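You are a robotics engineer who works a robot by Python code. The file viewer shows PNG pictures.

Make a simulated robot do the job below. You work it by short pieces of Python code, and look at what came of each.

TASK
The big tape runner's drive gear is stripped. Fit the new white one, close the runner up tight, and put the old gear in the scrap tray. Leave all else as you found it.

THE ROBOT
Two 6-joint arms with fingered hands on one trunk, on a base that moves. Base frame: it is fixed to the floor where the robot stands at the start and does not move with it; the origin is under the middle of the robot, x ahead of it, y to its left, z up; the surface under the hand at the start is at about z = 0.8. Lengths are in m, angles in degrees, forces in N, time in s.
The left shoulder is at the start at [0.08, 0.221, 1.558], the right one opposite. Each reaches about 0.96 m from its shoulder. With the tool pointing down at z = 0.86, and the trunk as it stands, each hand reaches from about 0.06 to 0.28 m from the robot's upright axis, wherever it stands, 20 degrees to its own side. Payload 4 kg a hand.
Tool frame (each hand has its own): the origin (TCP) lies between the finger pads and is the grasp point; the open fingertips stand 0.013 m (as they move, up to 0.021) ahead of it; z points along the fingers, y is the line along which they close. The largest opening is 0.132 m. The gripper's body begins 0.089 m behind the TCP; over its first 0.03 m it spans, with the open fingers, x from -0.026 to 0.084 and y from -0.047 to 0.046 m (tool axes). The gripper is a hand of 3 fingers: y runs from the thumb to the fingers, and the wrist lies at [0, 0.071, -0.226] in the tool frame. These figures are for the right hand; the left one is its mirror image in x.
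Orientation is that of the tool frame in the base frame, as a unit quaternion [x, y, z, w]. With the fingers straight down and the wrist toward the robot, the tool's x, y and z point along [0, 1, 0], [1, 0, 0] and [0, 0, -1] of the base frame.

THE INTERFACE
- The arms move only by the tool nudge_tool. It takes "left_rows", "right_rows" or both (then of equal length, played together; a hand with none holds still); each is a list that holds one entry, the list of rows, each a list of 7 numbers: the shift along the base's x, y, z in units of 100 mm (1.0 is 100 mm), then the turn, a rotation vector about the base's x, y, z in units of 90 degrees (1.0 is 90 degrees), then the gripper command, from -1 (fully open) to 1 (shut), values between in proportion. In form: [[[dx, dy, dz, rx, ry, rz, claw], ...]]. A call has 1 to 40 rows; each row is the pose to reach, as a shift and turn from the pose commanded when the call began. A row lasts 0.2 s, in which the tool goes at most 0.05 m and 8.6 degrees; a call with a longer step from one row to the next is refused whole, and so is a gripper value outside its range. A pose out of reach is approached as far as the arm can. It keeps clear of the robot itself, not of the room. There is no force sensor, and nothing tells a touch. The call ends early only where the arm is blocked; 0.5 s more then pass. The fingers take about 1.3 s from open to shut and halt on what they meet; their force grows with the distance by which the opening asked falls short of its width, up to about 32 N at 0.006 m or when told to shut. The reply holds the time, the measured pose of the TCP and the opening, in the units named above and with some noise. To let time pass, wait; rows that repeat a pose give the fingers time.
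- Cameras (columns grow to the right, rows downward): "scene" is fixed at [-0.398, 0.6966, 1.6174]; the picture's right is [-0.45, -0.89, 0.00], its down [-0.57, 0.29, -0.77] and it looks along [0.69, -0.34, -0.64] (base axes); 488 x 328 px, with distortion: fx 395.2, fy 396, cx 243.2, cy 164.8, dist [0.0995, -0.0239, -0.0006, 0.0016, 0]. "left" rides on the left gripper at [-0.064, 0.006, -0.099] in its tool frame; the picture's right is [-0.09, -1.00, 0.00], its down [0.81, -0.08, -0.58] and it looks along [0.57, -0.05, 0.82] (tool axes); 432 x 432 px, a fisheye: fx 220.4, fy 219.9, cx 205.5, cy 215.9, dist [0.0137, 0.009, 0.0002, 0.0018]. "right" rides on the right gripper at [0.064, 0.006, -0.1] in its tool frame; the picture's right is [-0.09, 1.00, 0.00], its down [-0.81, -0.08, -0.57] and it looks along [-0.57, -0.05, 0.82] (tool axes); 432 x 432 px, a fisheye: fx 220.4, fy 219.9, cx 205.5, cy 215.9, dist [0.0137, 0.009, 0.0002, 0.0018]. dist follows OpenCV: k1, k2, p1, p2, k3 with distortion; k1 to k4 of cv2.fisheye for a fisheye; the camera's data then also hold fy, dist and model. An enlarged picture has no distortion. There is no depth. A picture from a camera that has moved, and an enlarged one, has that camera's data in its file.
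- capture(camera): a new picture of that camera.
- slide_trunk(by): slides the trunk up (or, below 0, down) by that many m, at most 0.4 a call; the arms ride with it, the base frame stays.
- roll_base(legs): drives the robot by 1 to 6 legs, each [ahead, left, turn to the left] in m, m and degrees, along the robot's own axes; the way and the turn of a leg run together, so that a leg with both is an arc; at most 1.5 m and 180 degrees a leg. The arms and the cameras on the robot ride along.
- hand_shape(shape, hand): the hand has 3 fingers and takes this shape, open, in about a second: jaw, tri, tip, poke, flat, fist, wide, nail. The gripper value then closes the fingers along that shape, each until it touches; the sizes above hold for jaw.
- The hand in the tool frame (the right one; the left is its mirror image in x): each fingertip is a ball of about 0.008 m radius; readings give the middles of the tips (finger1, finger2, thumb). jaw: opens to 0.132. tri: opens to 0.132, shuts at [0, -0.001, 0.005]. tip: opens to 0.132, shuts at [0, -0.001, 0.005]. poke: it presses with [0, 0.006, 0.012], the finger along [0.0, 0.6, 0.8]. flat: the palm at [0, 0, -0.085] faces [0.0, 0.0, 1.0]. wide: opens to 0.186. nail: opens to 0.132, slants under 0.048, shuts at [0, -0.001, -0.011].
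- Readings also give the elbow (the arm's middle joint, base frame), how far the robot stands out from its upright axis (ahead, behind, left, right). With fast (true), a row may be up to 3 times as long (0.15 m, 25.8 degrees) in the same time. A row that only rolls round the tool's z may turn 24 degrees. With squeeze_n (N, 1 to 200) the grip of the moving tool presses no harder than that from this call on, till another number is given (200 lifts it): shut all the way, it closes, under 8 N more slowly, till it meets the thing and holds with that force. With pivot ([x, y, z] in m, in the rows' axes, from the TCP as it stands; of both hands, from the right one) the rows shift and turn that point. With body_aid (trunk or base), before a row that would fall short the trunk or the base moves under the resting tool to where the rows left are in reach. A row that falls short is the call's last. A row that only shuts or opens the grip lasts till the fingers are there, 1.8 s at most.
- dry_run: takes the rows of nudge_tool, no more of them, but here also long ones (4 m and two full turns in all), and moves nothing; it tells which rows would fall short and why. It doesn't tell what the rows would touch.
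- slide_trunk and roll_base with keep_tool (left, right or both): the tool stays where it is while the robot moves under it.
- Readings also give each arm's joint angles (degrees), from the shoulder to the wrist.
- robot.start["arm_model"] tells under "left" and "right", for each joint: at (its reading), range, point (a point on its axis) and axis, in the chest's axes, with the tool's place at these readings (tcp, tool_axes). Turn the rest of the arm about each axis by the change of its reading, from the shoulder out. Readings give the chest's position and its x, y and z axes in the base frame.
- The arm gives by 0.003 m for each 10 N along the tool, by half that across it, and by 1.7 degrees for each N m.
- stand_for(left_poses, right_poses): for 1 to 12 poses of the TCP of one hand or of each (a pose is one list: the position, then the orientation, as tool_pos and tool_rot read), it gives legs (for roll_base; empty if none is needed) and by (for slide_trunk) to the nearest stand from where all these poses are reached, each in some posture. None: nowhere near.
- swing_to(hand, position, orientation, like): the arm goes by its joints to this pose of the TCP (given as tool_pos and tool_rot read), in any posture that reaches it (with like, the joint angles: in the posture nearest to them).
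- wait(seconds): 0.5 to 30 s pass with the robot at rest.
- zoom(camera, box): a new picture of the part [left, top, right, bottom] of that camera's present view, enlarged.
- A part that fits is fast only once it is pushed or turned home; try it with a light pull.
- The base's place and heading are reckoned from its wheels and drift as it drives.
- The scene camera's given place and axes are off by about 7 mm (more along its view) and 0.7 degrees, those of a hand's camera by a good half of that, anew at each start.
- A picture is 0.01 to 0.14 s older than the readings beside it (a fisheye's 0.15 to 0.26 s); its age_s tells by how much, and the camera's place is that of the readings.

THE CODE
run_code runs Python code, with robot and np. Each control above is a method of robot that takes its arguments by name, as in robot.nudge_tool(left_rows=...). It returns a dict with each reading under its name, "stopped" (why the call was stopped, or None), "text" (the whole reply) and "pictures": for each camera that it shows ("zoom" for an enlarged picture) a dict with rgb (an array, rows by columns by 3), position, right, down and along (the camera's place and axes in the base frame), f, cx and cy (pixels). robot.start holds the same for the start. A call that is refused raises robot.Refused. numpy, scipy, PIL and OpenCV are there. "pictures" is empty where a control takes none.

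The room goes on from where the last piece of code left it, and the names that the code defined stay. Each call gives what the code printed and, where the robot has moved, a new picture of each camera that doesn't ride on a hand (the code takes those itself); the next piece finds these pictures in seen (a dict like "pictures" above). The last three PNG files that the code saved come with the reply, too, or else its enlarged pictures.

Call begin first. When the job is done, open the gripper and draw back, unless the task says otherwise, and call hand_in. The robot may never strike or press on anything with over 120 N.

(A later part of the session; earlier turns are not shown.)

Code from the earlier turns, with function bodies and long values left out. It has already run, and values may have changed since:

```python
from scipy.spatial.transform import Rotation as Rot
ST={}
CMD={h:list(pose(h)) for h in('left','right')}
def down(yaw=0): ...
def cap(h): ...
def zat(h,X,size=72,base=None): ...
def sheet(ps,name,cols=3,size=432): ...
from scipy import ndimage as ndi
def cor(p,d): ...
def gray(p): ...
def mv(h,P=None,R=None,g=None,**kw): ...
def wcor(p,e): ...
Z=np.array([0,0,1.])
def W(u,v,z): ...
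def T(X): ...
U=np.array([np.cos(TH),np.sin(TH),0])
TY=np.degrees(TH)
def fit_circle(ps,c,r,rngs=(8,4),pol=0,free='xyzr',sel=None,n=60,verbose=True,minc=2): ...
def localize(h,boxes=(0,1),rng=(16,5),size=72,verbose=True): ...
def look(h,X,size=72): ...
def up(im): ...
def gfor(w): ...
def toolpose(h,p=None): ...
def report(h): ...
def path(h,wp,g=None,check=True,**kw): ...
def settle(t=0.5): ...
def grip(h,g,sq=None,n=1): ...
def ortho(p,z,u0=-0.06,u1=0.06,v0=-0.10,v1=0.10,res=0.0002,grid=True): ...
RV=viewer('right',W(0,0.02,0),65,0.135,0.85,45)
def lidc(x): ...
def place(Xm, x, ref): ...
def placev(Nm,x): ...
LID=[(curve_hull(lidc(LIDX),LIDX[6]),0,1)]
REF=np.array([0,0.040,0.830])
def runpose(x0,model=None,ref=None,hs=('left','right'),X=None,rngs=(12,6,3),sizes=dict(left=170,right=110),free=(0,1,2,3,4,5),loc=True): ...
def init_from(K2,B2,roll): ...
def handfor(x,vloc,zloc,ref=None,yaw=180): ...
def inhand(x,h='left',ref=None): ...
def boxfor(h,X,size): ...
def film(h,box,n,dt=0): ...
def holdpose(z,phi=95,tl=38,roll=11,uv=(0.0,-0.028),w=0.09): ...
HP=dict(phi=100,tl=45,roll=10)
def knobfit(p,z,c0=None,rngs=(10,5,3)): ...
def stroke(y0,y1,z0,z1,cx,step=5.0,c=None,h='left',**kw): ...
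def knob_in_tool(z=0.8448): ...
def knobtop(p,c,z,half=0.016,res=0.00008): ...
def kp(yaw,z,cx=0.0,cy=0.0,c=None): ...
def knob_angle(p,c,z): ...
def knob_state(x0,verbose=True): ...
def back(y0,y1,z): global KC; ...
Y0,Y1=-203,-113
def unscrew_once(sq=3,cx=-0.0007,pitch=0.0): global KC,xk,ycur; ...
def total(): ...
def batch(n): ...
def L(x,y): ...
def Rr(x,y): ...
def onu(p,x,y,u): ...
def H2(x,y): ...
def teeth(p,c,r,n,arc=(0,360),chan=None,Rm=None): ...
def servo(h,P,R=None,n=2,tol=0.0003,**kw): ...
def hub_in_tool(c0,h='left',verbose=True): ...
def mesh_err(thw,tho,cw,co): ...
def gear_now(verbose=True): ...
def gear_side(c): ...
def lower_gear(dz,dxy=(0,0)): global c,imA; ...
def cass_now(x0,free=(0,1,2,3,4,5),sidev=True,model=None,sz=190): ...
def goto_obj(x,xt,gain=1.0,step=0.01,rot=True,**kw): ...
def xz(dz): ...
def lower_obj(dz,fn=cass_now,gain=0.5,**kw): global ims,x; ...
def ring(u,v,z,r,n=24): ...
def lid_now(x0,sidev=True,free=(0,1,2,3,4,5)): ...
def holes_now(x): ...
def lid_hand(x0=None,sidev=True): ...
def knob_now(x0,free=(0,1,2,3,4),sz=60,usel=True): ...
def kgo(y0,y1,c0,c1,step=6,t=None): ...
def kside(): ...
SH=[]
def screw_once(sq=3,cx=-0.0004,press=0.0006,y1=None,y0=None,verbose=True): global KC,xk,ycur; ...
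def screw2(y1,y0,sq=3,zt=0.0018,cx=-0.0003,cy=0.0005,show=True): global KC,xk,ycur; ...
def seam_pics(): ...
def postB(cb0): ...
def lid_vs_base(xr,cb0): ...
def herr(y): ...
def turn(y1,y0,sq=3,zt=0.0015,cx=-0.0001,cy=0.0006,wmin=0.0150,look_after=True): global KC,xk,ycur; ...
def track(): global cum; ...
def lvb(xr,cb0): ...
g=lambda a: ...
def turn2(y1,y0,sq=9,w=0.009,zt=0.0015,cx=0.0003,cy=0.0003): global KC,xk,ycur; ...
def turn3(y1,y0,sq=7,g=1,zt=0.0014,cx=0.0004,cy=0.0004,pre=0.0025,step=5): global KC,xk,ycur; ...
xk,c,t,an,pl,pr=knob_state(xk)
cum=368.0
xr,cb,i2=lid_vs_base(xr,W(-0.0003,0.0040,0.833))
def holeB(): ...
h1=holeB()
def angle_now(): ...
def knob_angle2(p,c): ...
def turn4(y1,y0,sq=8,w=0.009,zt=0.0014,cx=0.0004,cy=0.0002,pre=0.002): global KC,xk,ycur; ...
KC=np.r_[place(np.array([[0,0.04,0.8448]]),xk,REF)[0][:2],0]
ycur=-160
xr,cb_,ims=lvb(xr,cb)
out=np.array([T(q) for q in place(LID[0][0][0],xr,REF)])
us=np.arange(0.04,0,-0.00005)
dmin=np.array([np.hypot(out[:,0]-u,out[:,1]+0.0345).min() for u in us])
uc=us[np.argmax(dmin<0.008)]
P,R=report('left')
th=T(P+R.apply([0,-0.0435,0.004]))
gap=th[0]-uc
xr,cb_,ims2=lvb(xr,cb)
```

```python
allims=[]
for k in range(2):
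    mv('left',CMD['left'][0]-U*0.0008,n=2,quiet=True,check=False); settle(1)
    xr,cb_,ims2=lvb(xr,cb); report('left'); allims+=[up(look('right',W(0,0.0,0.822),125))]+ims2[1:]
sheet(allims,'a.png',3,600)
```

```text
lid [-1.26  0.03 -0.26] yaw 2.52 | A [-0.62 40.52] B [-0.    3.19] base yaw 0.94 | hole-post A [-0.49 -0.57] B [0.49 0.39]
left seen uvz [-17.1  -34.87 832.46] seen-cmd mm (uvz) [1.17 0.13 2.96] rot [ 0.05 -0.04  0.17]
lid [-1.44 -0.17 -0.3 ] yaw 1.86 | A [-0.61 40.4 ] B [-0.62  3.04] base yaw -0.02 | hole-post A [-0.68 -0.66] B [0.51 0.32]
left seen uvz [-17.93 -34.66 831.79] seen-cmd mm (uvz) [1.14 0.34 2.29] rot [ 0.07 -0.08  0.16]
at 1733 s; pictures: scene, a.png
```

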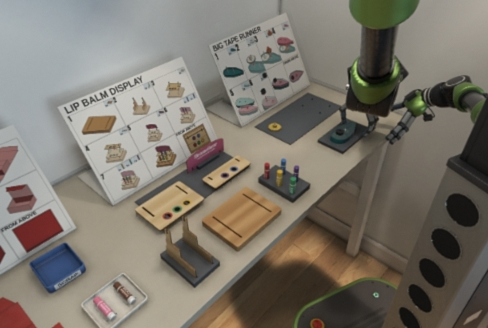

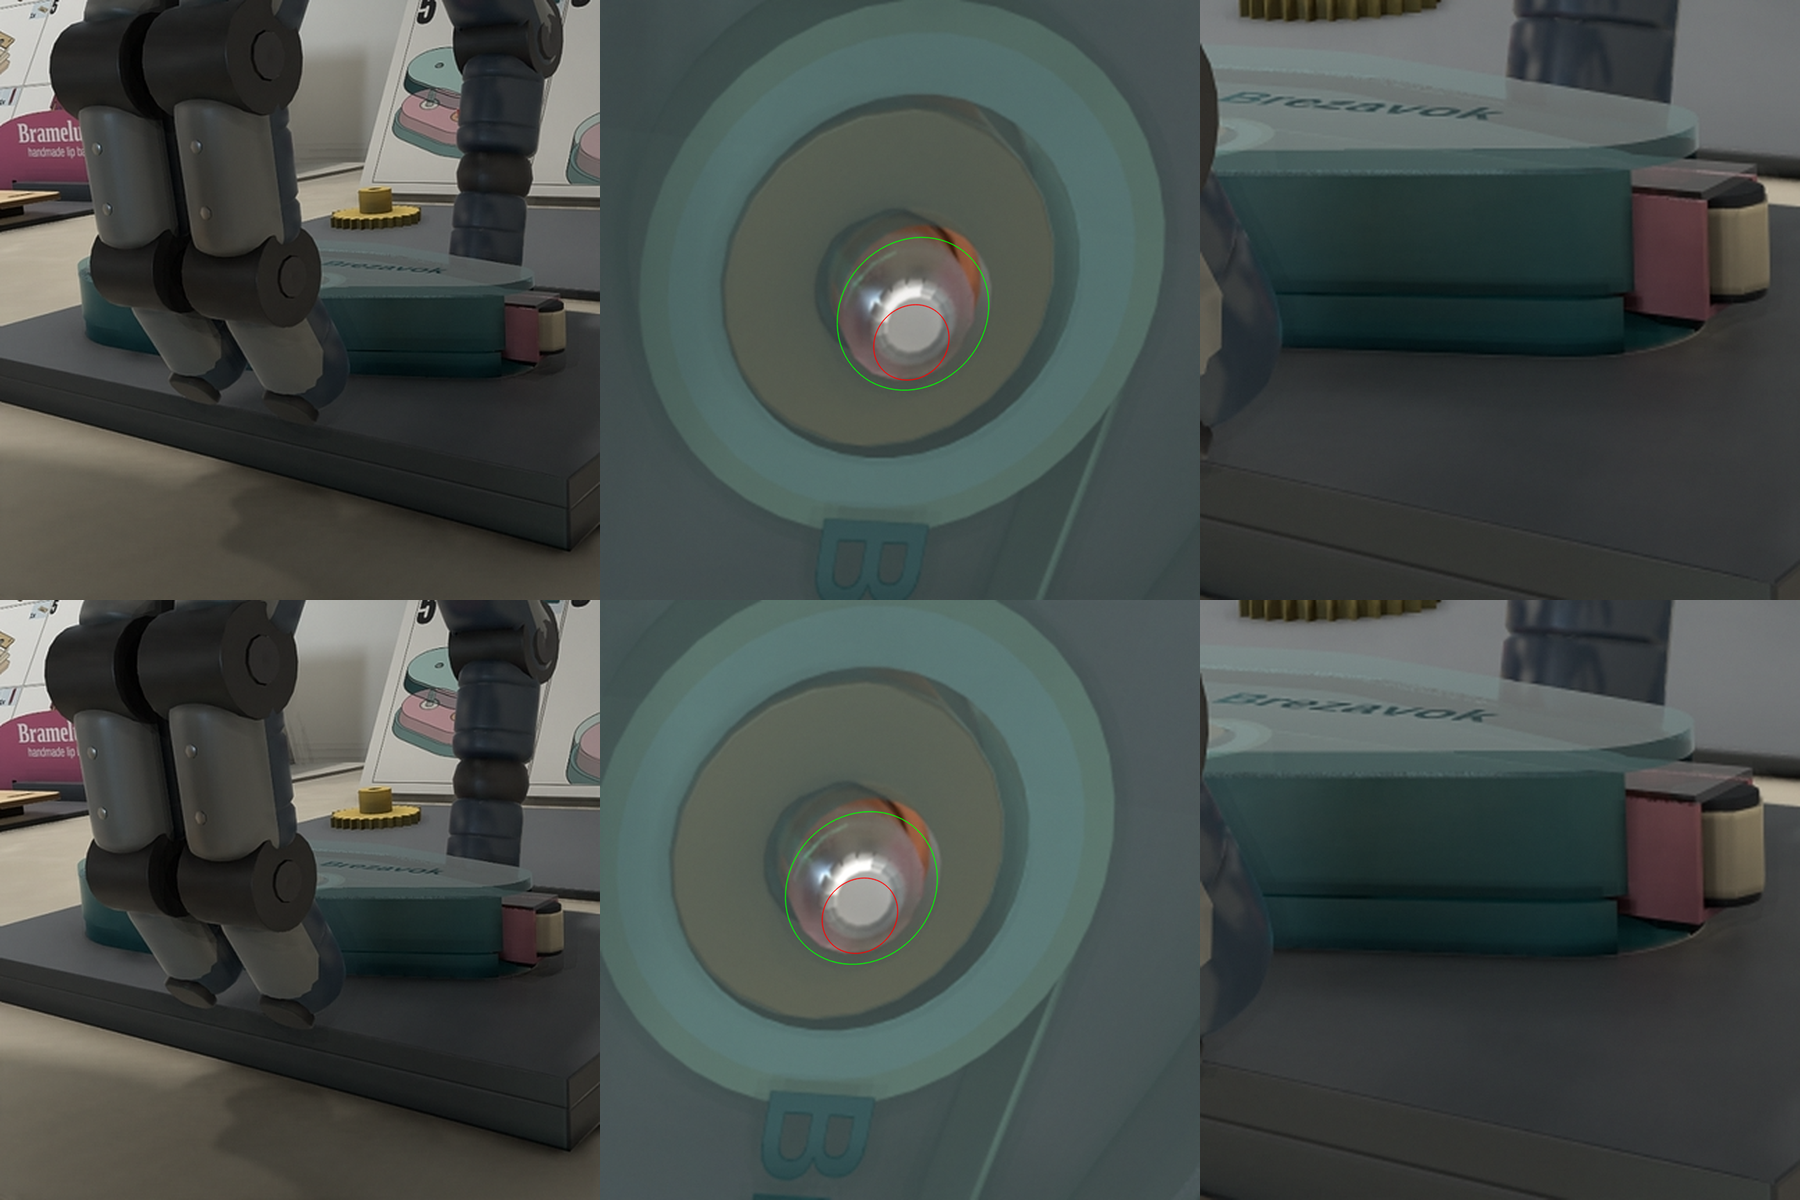

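```python
allims=[]
for k in range(2):
    mv('left',CMD['left'][0]-U*0.0008,n=2,quiet=True,check=False); settle(1)
    localize('left',verbose=False); localize('right',verbose=False); report('left')
    allims+=[up(look('right',W(0,0.0,0.822),125)),look('left',W(-0.0005,0.0038,0.832),24),up(look('right',W(-0.011,-0.048,0.817),36))]
sheet(allims,'a.png',3,600)
```

```text
left seen uvz [-19.61 -34.54 832.56] seen-cmd mm (uvz) [0.25 0.46 3.06] rot [ 0.04 -0.05  0.13]
left seen uvz [-18.57 -34.79 832.13] seen-cmd mm (uvz) [2.09 0.21 2.63] rot [ 0.03 -0.03  0.12]
at 1736 s; pictures: scene, a.png
```

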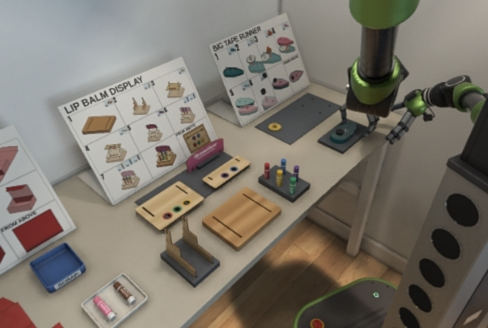

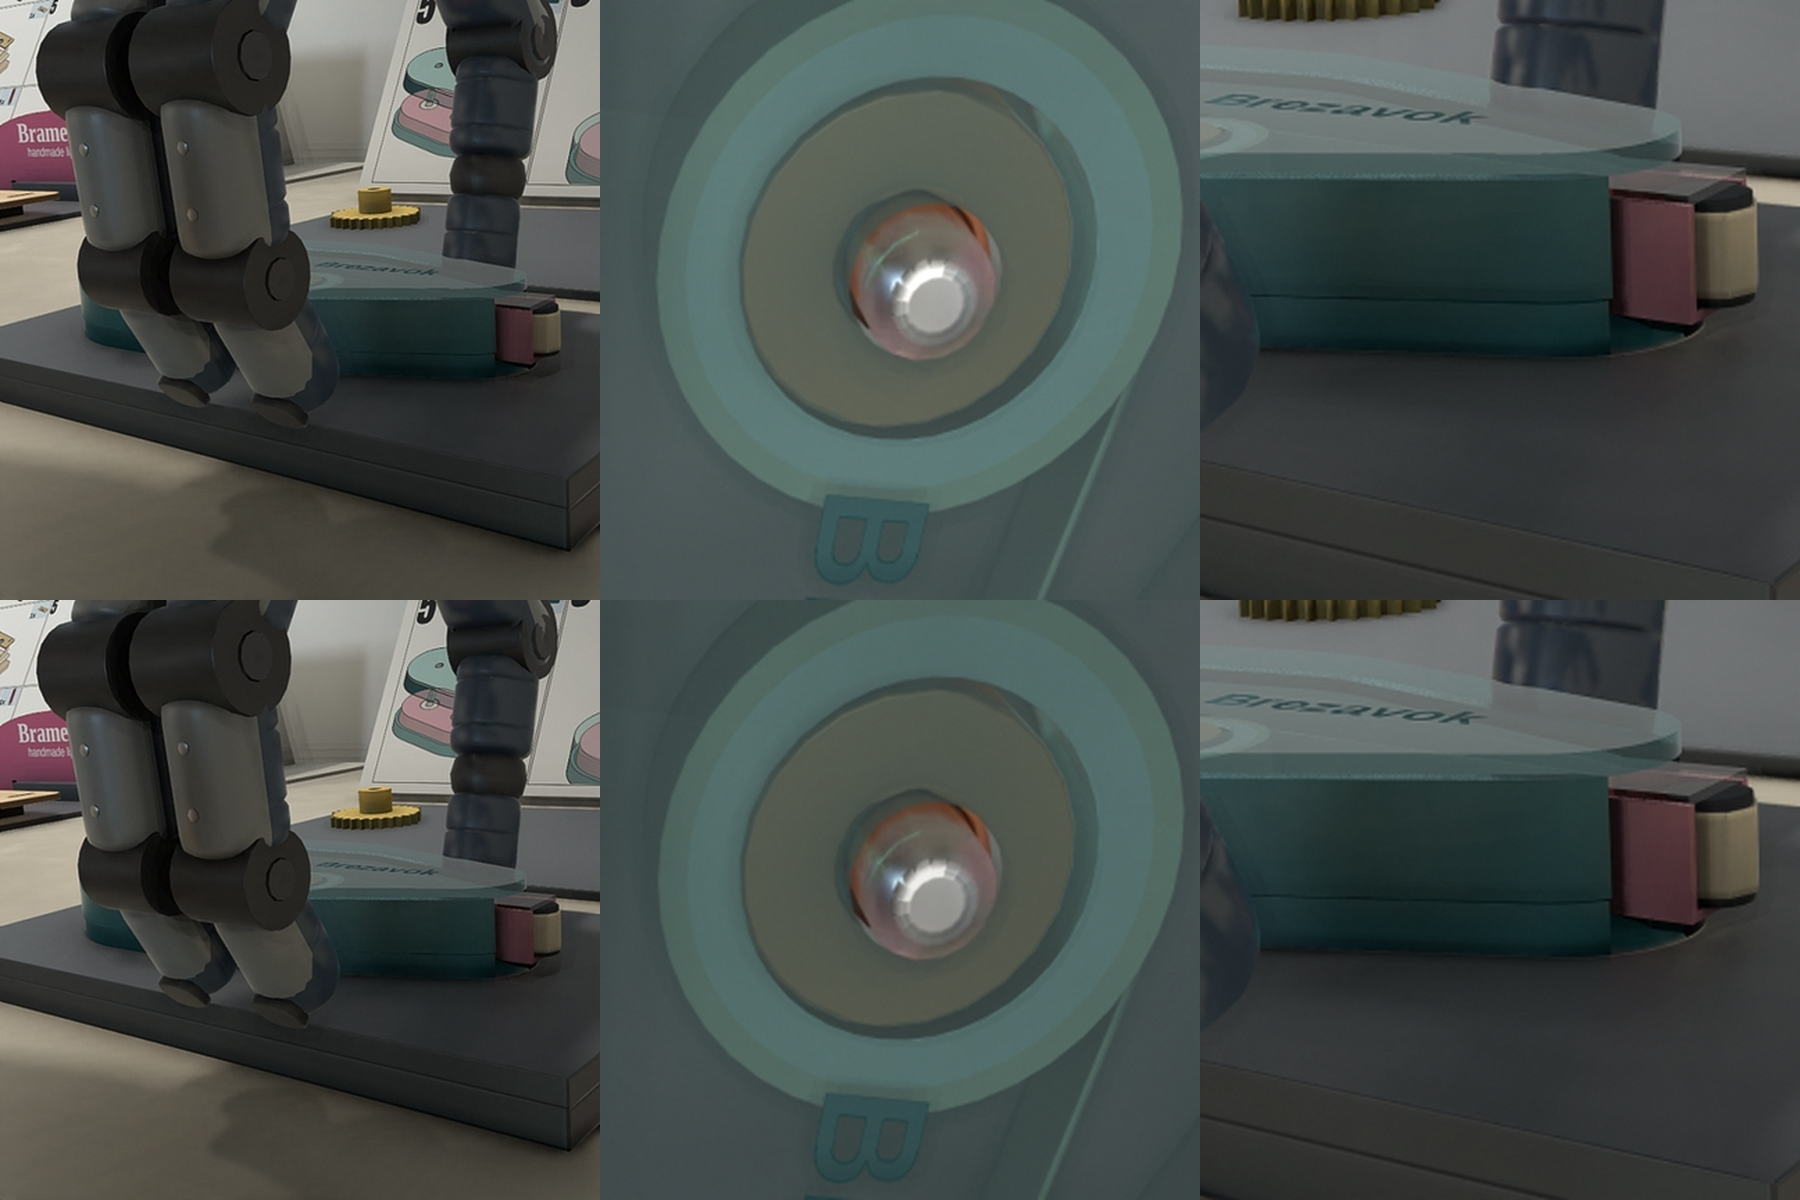

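```python
mv('left',CMD['left'][0]+U*0.006,step=0.002,quiet=True,check=False)
mv('left',CMD['left'][0]+Z*0.042,step=0.01,quiet=True)
xk[:3]=[-0.0005,0.0005,0.0002]; DIRN=-1
KC=np.r_[place(np.array([[0,0.04,0.8448]]),xk,REF)[0][:2],0]
mv('left',*kp(-150,0.872),g=gfor(0.038),quiet=True); ycur=-150
mv('left',*kp(-150,0.8450),step=0.006,quiet=True); settle()
ims=turn(-150,Y0,sq=3,zt=0.0020,cx=0.0,wmin=0.0165); d=track()
ims=[ims[0],up(look('right',W(0,0.0,0.822),125)),up(look('right',W(-0.011,-0.048,0.817),36))]
i2=turn4(-172,Y0,sq=6,w=0.010,cx=0.0002); track(); ims+=[i2[1],up(look('right',W(0,0.0,0.822),125)),up(look('right',W(-0.011,-0.048,0.817),36))]
sheet(ims,'a.png',3,600)
```

```text
left grip 0.02 [[-0.0122, 0.0178, 0.0054], [0.012, 0.0189, 0.0046], [0.0003, -0.0186, 0.0045]] None
  start in tool [-0.3  1.3  2.1] end 0.0199 [[-0.0122, 0.0178, 0.0054], [0.0123, 0.0177, 0.005], [-0.0004, -0.0174, 0.0041]]
left grip 0.0365 [[-0.0121, 0.0276, 0.0051], [0.0124, 0.0266, 0.0055], [-0.0006, -0.0279, 0.0038]] None
knob uvz [-0.36  0.65  0.13] angle (37.0, 3.7442250541427335) in tool [-0.04  1.57  1.5 ]
   turned -33.0 cumulative 217.0
left grip 0.0218 [[-0.0124, 0.0165, 0.0053], [0.0121, 0.0181, 0.004], [0.0, -0.0201, 0.0031]] None
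left grip 0.0191 [[-0.012, 0.0137, 0.0046], [0.0116, 0.0139, 0.0034], [0.0001, -0.0157, 0.0028]] None
  start in tool [0.3 0.2 1. ] end 0.0166 [[-0.012, 0.0122, 0.0039], [0.0116, 0.0139, 0.0034], [0.0001, -0.0157, 0.0028]]
knob uvz [-0.78  0.07  0.08] angle (5.0, 5.313395378015139) in tool [0.84 0.17 0.78]
  angles: gripped, turned [32.0, 7.0] released 5.0
   turned -32.0 cumulative 185.0
at 1766 s; pictures: scene, a.png
```

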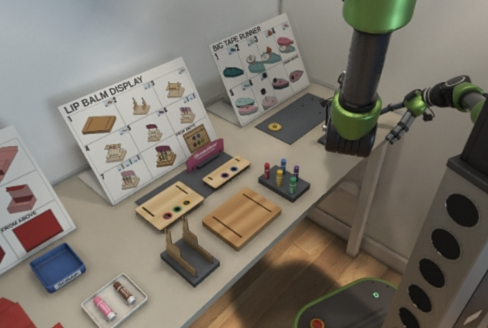

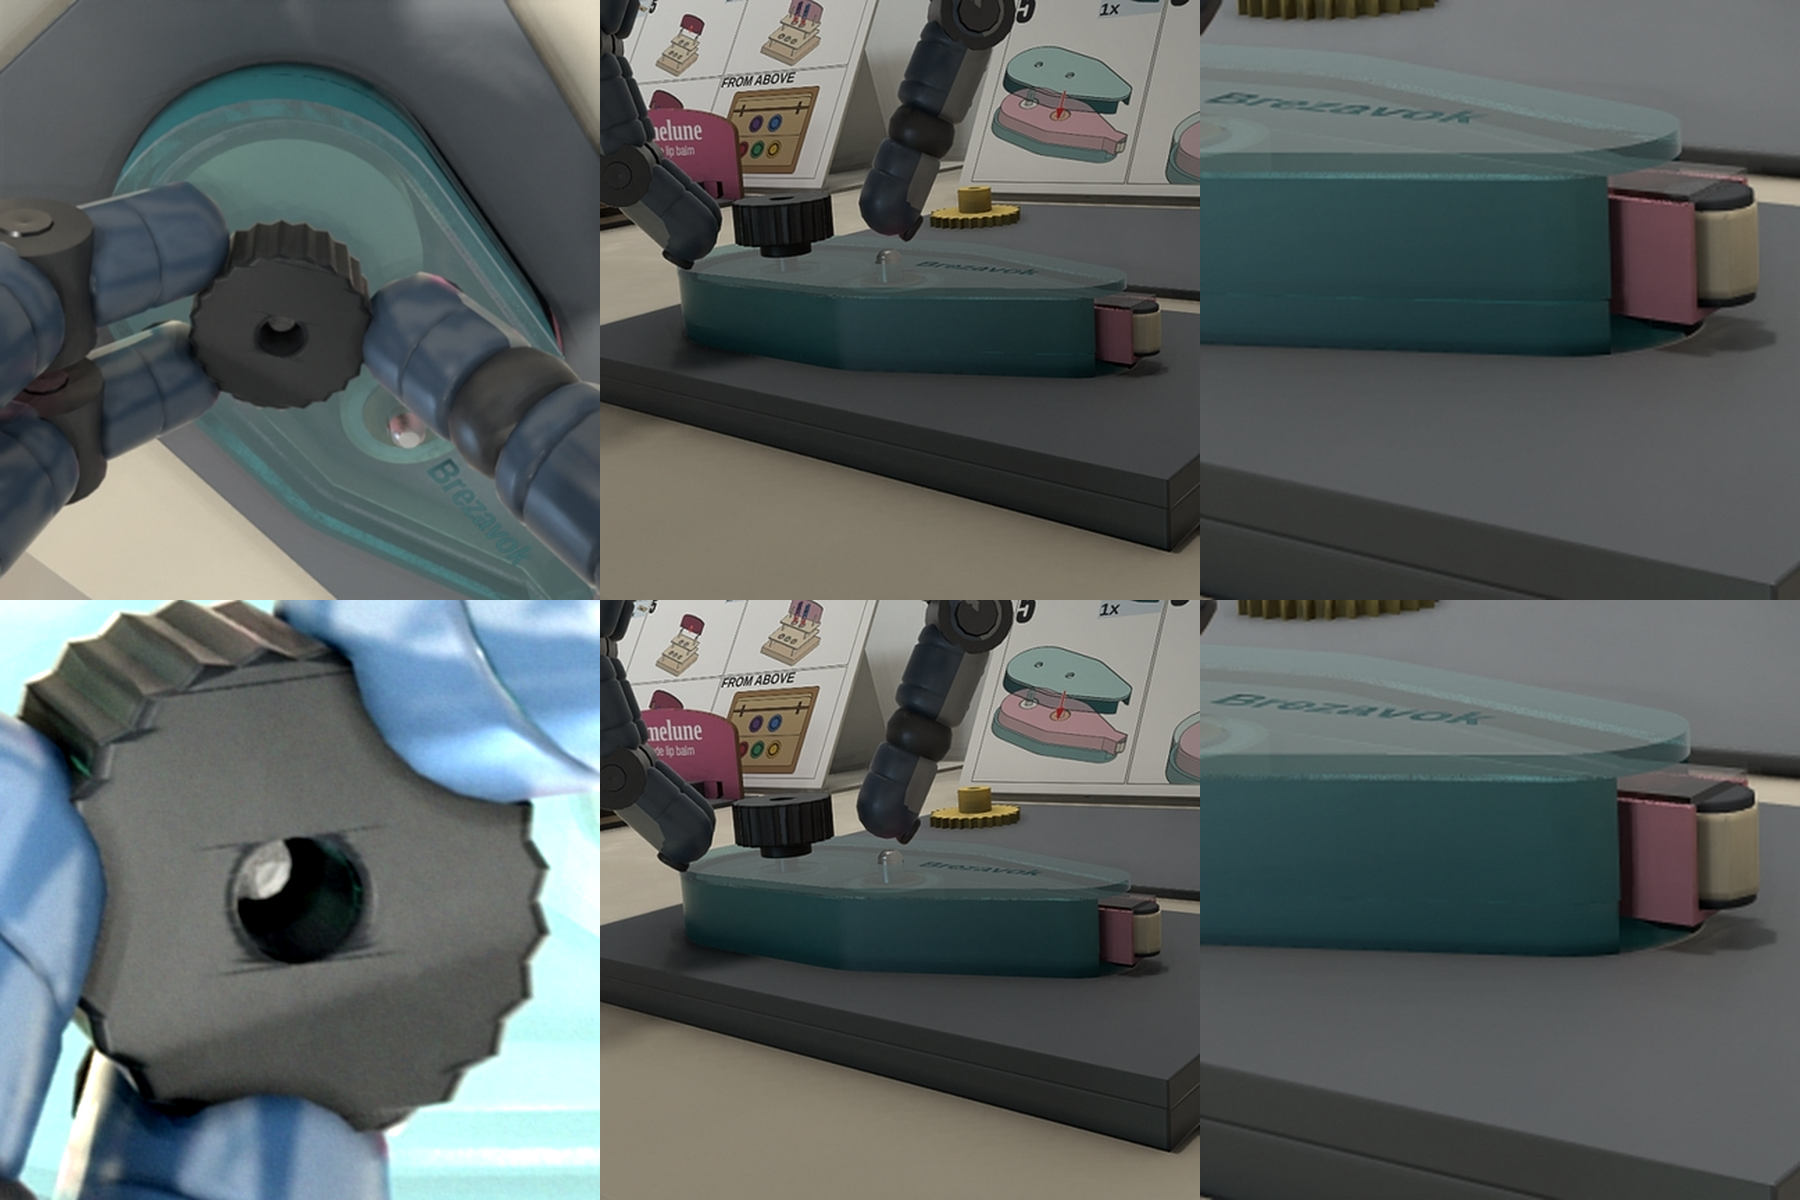

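```python
ims=[]
for k in range(2):
    i2=turn4(-170,Y0,sq=7,w=0.009,cx=0.0003); d=track(); ims+=[i2[1],up(look('right',W(0,0.0,0.822),125)),up(look('right',W(-0.011,-0.048,0.817),36))]
    if abs(xk[0])>0.0015 or abs(xk[1])>0.0018 or xk[2]>0.0006 or d>0: print('check'); break
sheet(ims,'a.png',3,600)
```

```text
left grip 0.0228 [[-0.0118, 0.0178, 0.0056], [0.0115, 0.0185, 0.0053], [0.0008, -0.0196, 0.004]] None
left grip 0.0188 [[-0.012, 0.0145, 0.0036], [0.0119, 0.0148, 0.0045], [0.0005, -0.0165, 0.0024]] None
  start in tool [0.4 0.6 1.2] end 0.0139 [[-0.0118, 0.0114, 0.0042], [0.0119, 0.0135, 0.0057], [0.0, -0.0153, 0.0047]]
knob uvz [-0.79 -0.26  0.02] angle (157.0, 7.3594069394488635) in tool [ 1.11 -0.17  1.17]
  angles: gripped, turned [3.0, 161.0] released 157.0
   turned -28.0 cumulative 157.0
left grip 0.0222 [[-0.0121, 0.0182, 0.0052], [0.0117, 0.0181, 0.0053], [-0.0009, -0.0189, 0.0043]] None
left grip 0.0195 [[-0.0119, 0.0153, 0.0036], [0.012, 0.0132, 0.004], [0.0, -0.0167, 0.0033]] None
  start in tool [ 0.8 -0.   0.8] end 0.0187 [[-0.0123, 0.0145, 0.0045], [0.012, 0.0132, 0.004], [0.0001, -0.0157, 0.0024]]
knob uvz [-0.53  0.12  0.  ] angle (128.0, 7.099178088418151) in tool [0.73 0.01 1.1 ]
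  angles: gripped, turned [152.0, 129.0] released 128.0
   turned -29.0 cumulative 128.0
at 1793 s; pictures: scene, a.png
```

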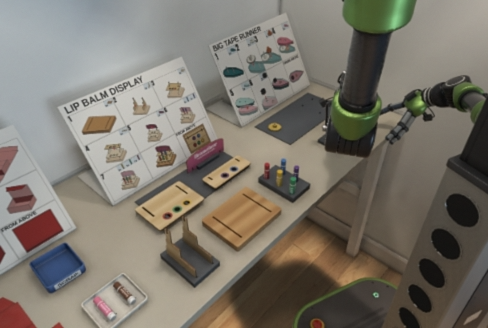

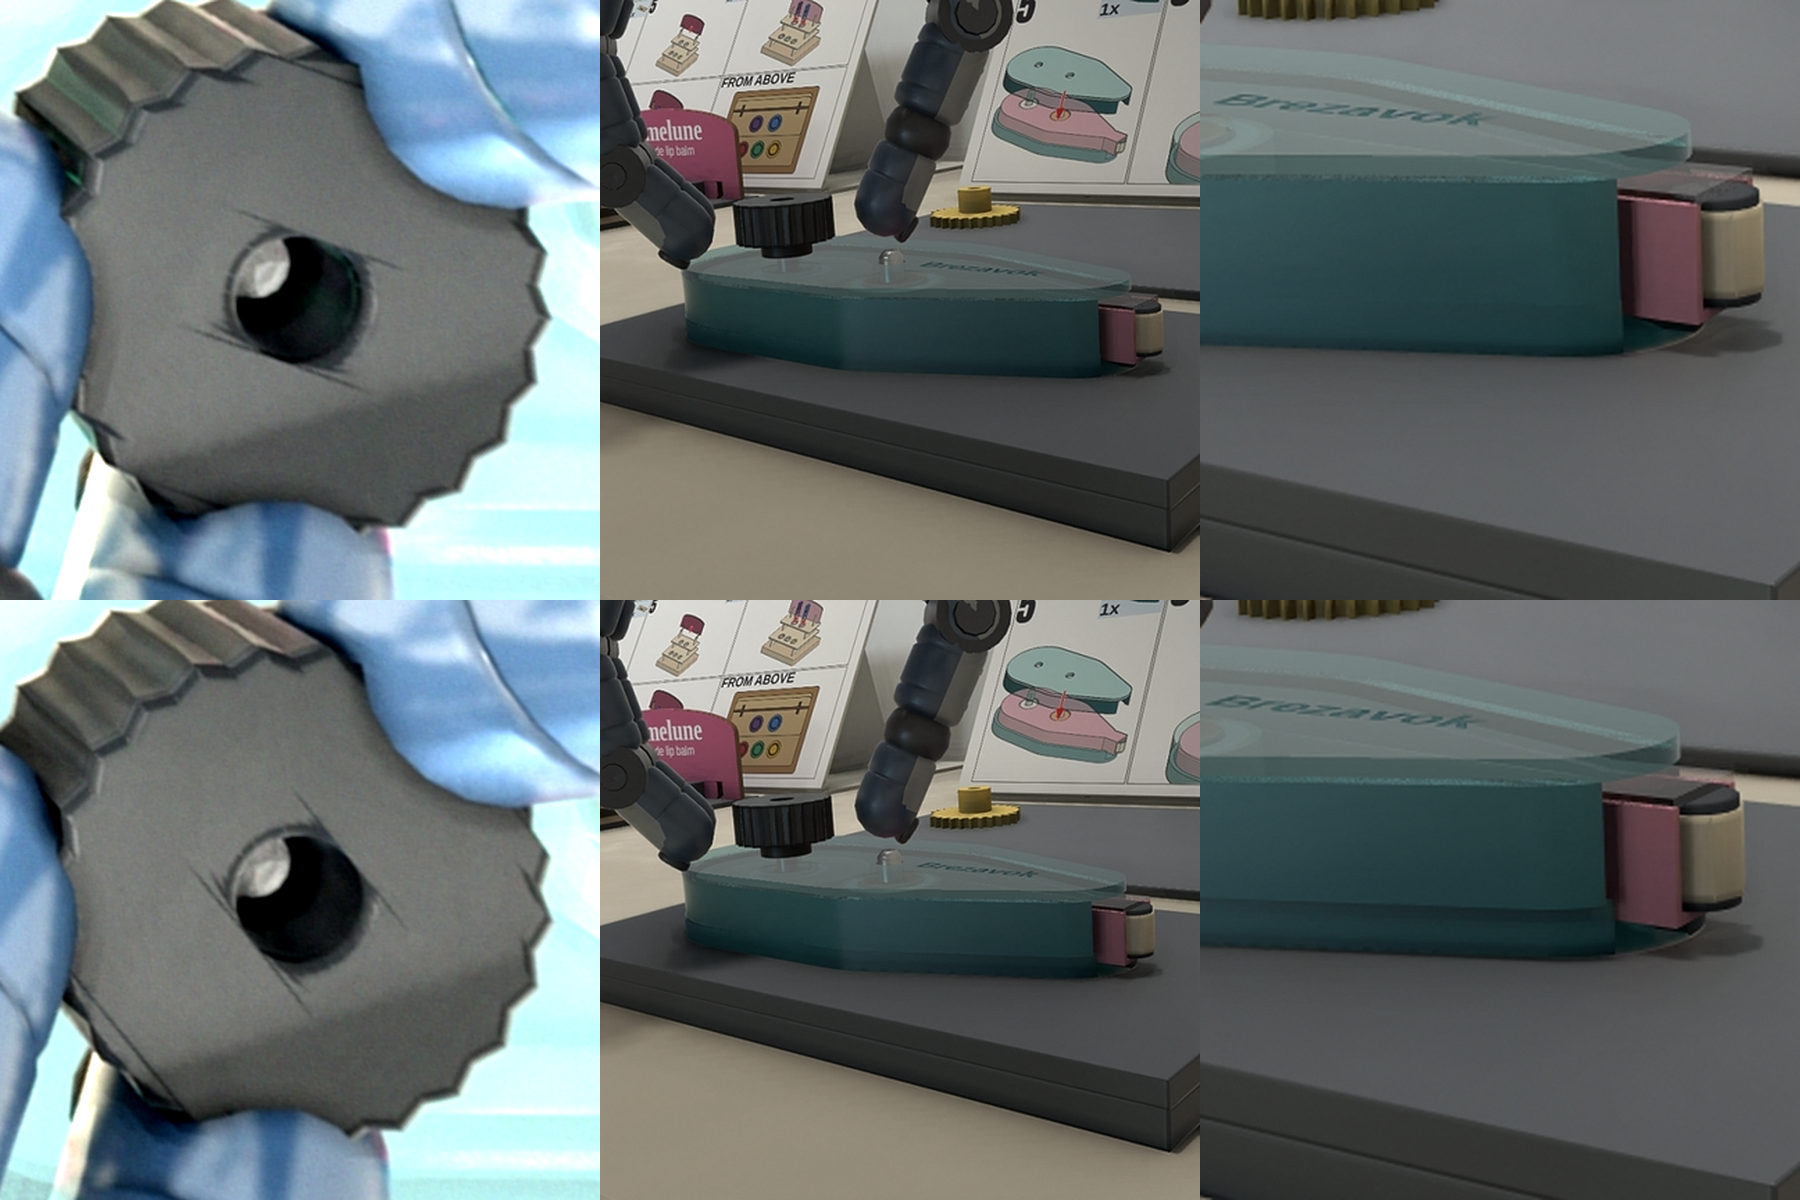

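```python
import inspect
xr,cb,ims=lvb(xr,cb)
sheet(ims+seam_pics(),'a.png',3,560)
sheet([cap('left'),cap('right'),up(look('left',W(0,0.015,0.8302),200))],'b.png',3,560)
```

```text
lid [-0.49  1.26 -0.41] yaw 1.42 | A [-0.54 40.23] B [-0.72  3.64] base yaw -0.29 | hole-post A [0.2  0.93] B [1.29 1.13]
at 1793 s; pictures: a.png, b.png
```

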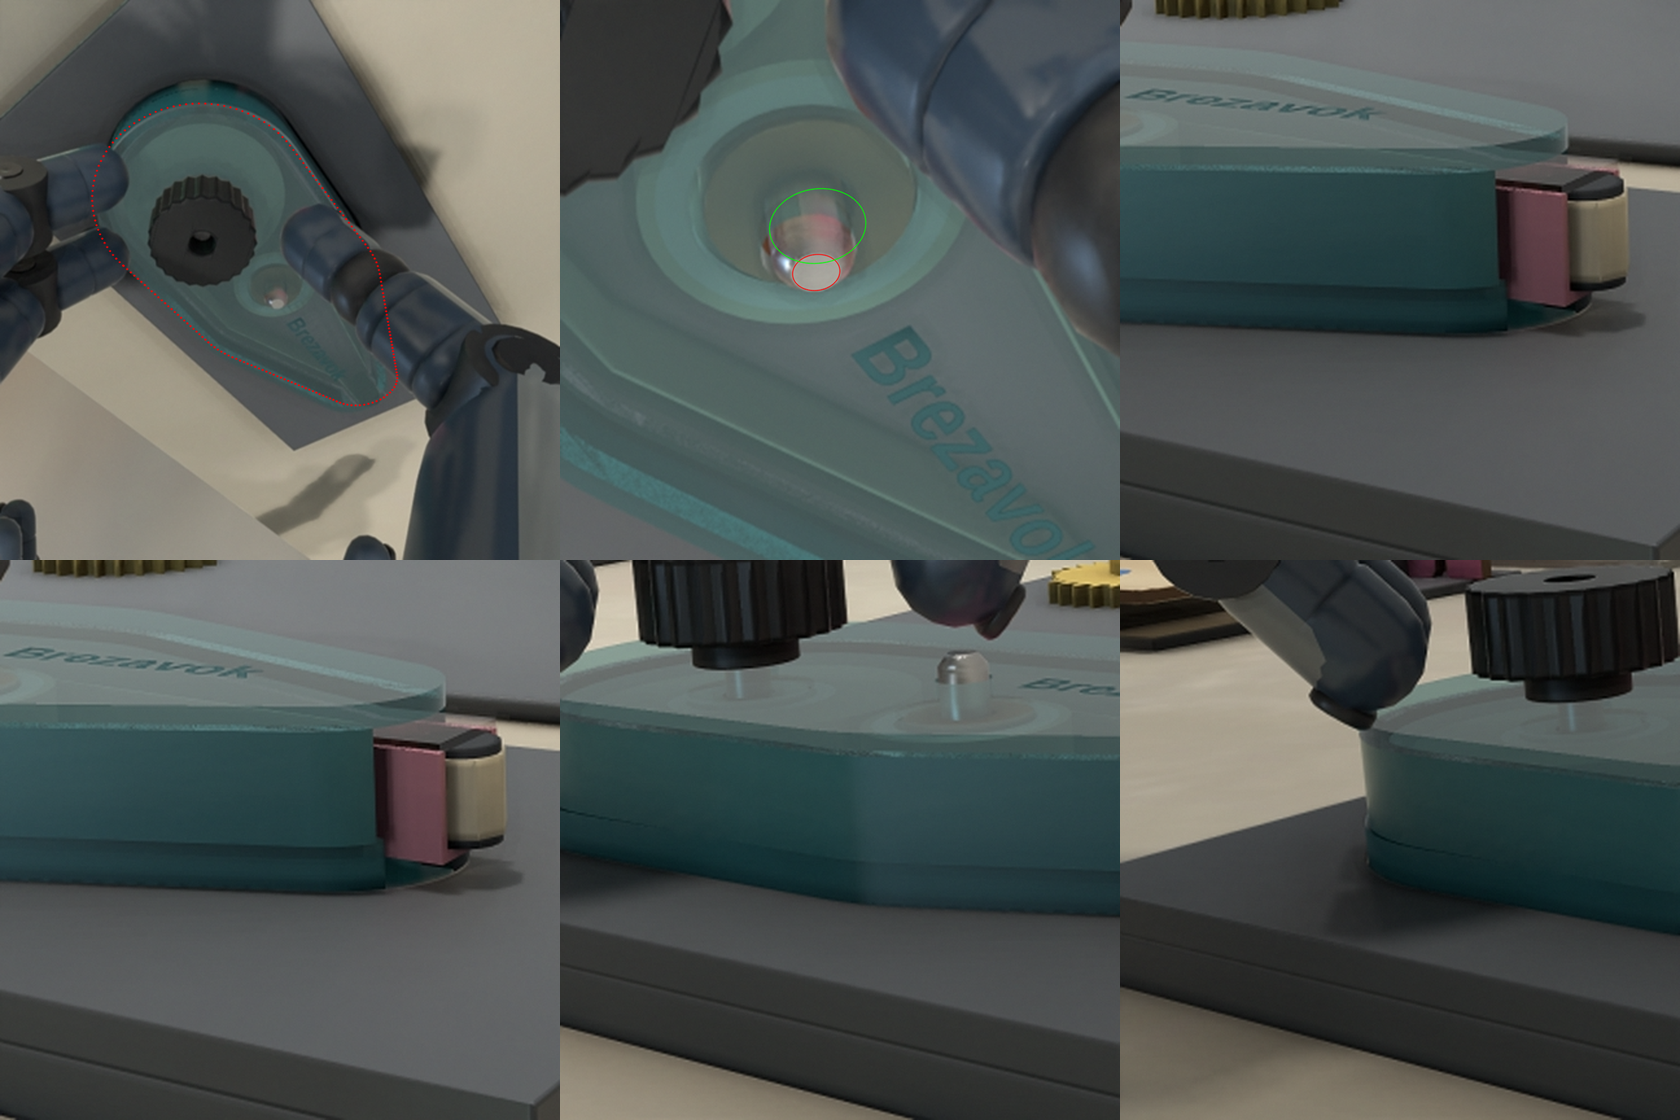

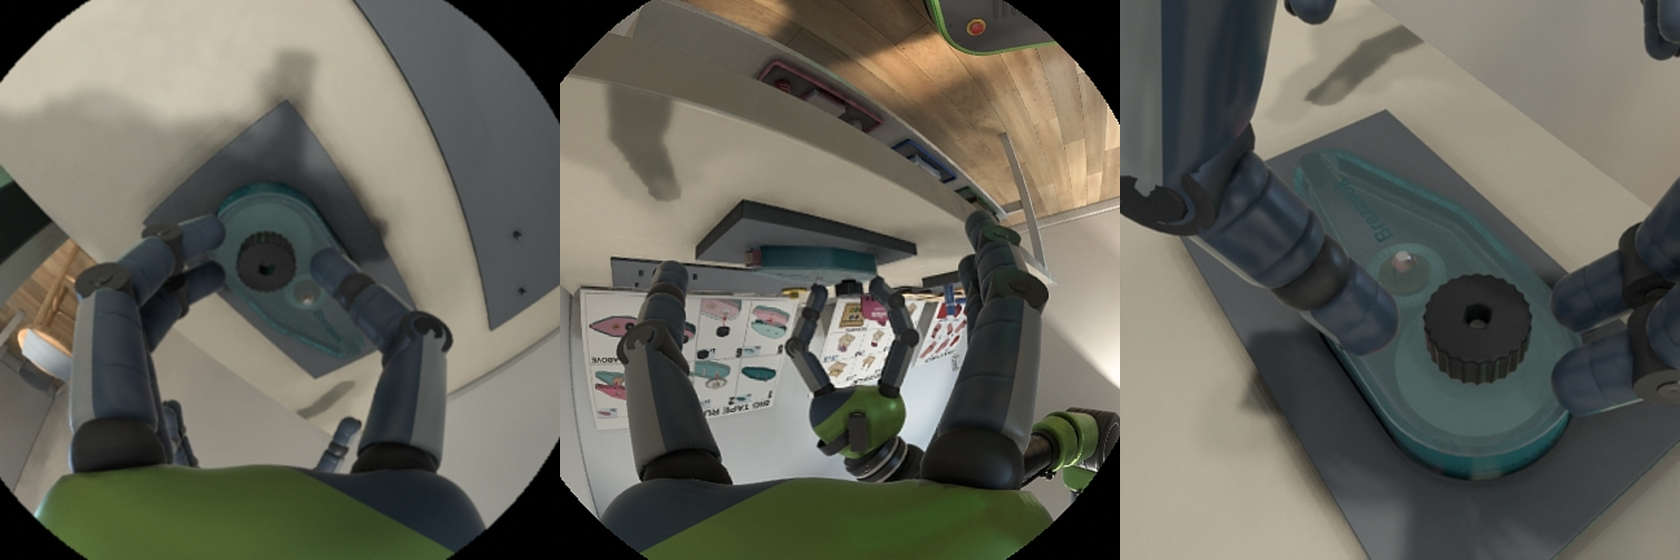

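```python
ims=turn4(-170,Y0,sq=7,w=0.009,cx=0.0003); track()
sheet(ims+seam_pics(),'a.png',3,500)
```

```text
left grip 0.0216 [[-0.0117, 0.0176, 0.0057], [0.0122, 0.0183, 0.0046], [0.0001, -0.0185, 0.0041]] None
left grip 0.0185 [[-0.012, 0.014, 0.0042], [0.0116, 0.0139, 0.0038], [0.0008, -0.0142, 0.0031]] None
  start in tool [0.5 0.1 1.8] end 0.0171 [[-0.012, 0.0129, 0.0023], [0.0116, 0.0139, 0.0038], [0.0008, -0.0142, 0.0031]]
knob uvz [-0.77  0.39 -0.05] angle (99.0, 5.643480389834128) in tool [ 1.17 -0.28  0.61]
  angles: gripped, turned [127.0, 104.0] released 99.0
   turned -29.0 cumulative 99.0
at 1806 s; pictures: scene, a.png
```

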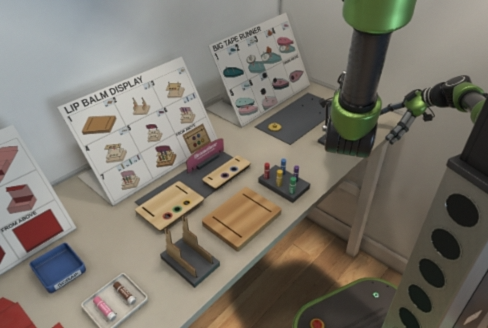

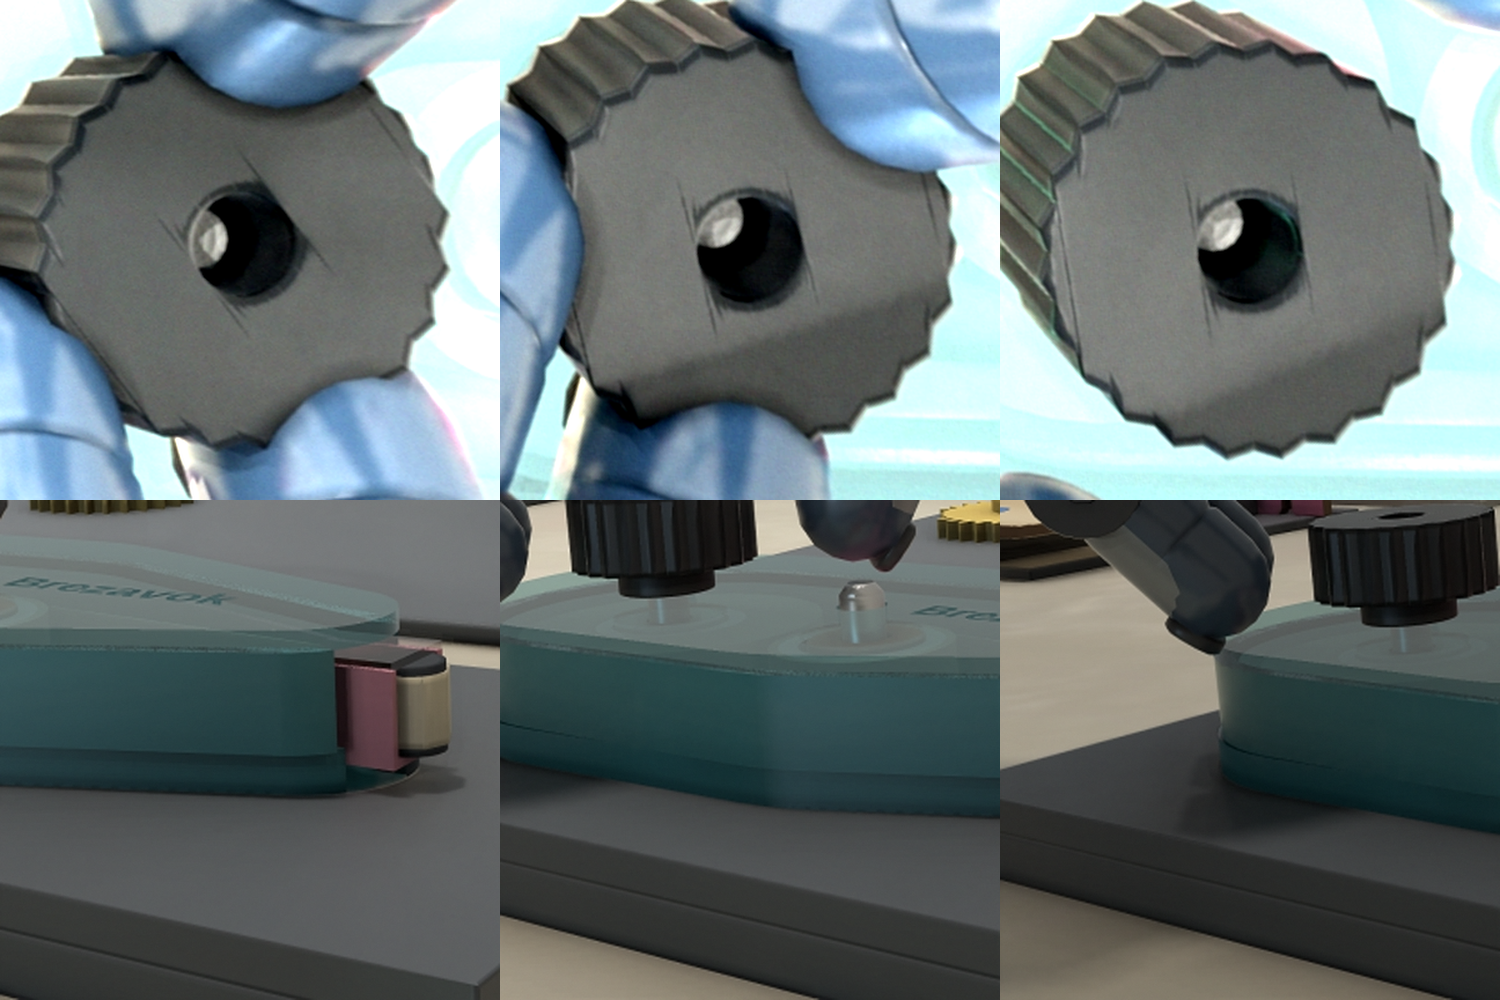

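```python
ims=turn4(-170,Y0,sq=7,w=0.009,cx=0.0003); track()
sheet(ims+seam_pics(),'a.png',3,500)
```

```text
left grip 0.021 [[-0.012, 0.018, 0.0049], [0.0118, 0.0175, 0.0048], [0.0004, -0.0202, 0.0041]] None
left grip 0.0172 [[-0.0123, 0.0138, 0.0041], [0.012, 0.0133, 0.003], [-0.0002, -0.0158, 0.0024]] None
  start in tool [-0.8  0.2  1.4] end 0.0146 [[-0.0123, 0.0138, 0.0041], [0.012, 0.0109, 0.0039], [-0.0002, -0.0158, 0.0024]]
knob uvz [-0.68  0.49 -0.11] angle (90.0, 6.270096921862393) in tool [0.31 0.15 1.48]
  angles: gripped, turned [98.0, 90.0] released 90.0
   turned -9.0 cumulative 90.0
at 1820 s; pictures: scene, a.png
```

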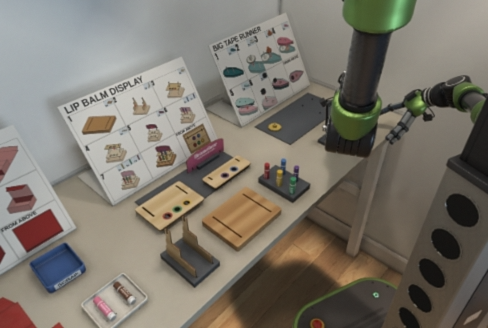

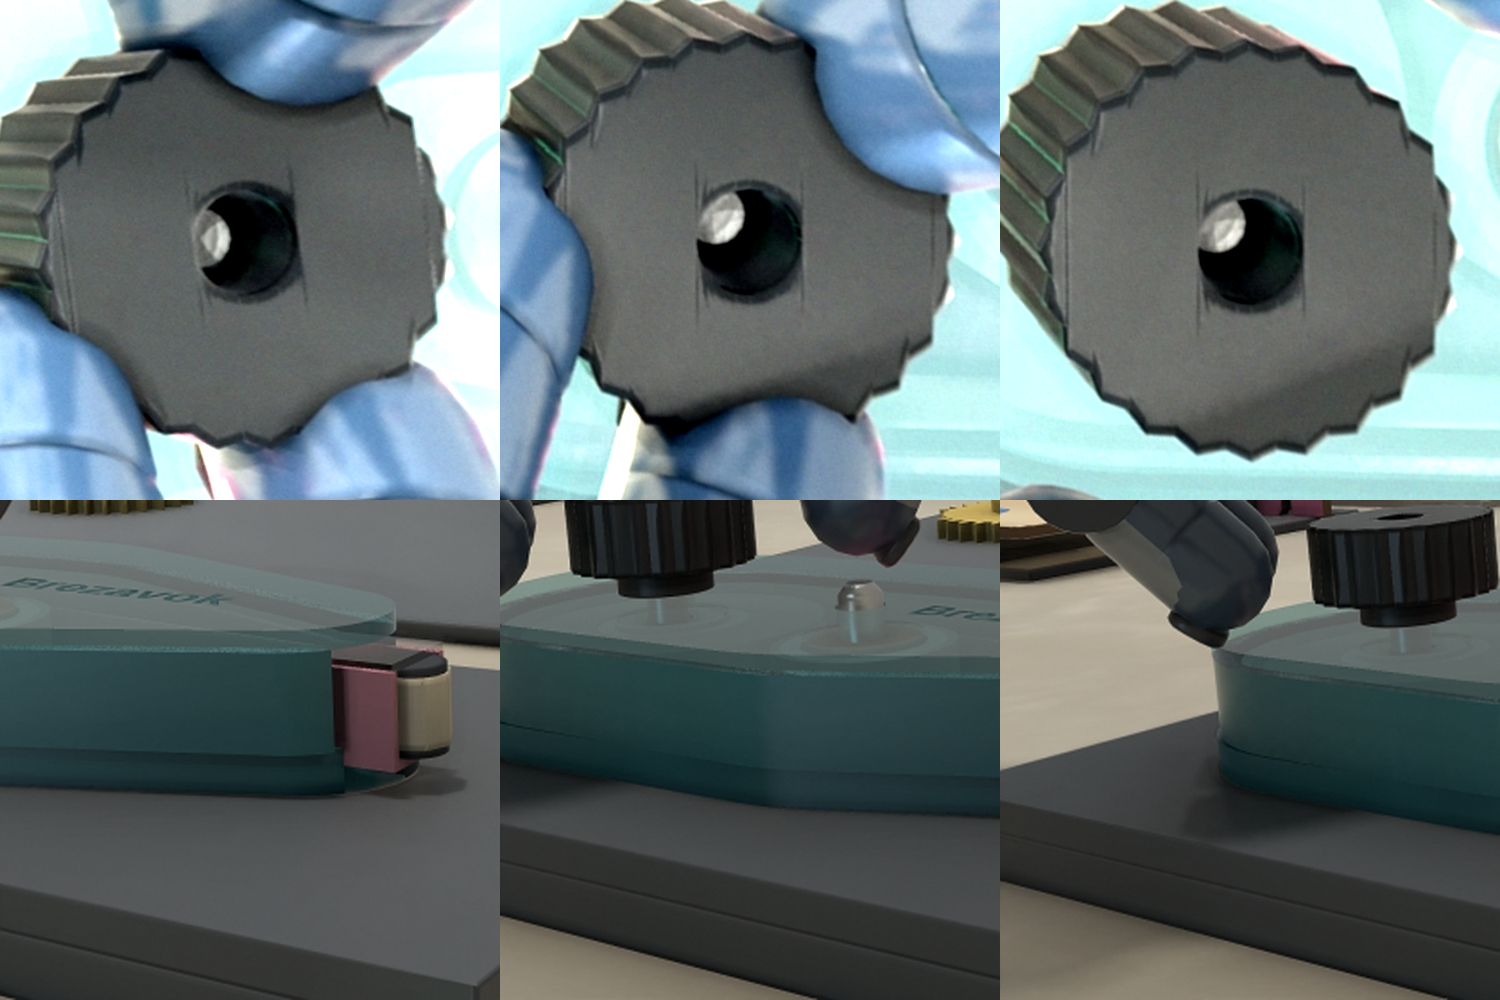

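```python
ims=turn4(-170,Y0,sq=7,w=0.009,cx=0.0003); track()
sheet(ims+seam_pics(),'a.png',3,500)
```

```text
left grip 0.0222 [[-0.0114, 0.0176, 0.0037], [0.012, 0.0178, 0.0047], [0.0002, -0.0197, 0.0033]] None
left grip 0.0203 [[-0.0125, 0.0169, 0.0049], [0.0121, 0.0176, 0.0049], [0.0006, -0.0182, 0.0037]] None
  start in tool [-0.   0.3  1.7] end 0.0183 [[-0.0117, 0.014, 0.0054], [0.0121, 0.0146, 0.0054], [-0.0003, -0.0183, 0.0022]]
knob uvz [-0.44  0.56 -0.17] angle (77.0, 4.997168421119137) in tool [ 0.6  -0.16  0.98]
  angles: gripped, turned [91.0, 76.0] released 77.0
   turned -13.0 cumulative 77.0
at 1834 s; pictures: scene, a.png
```

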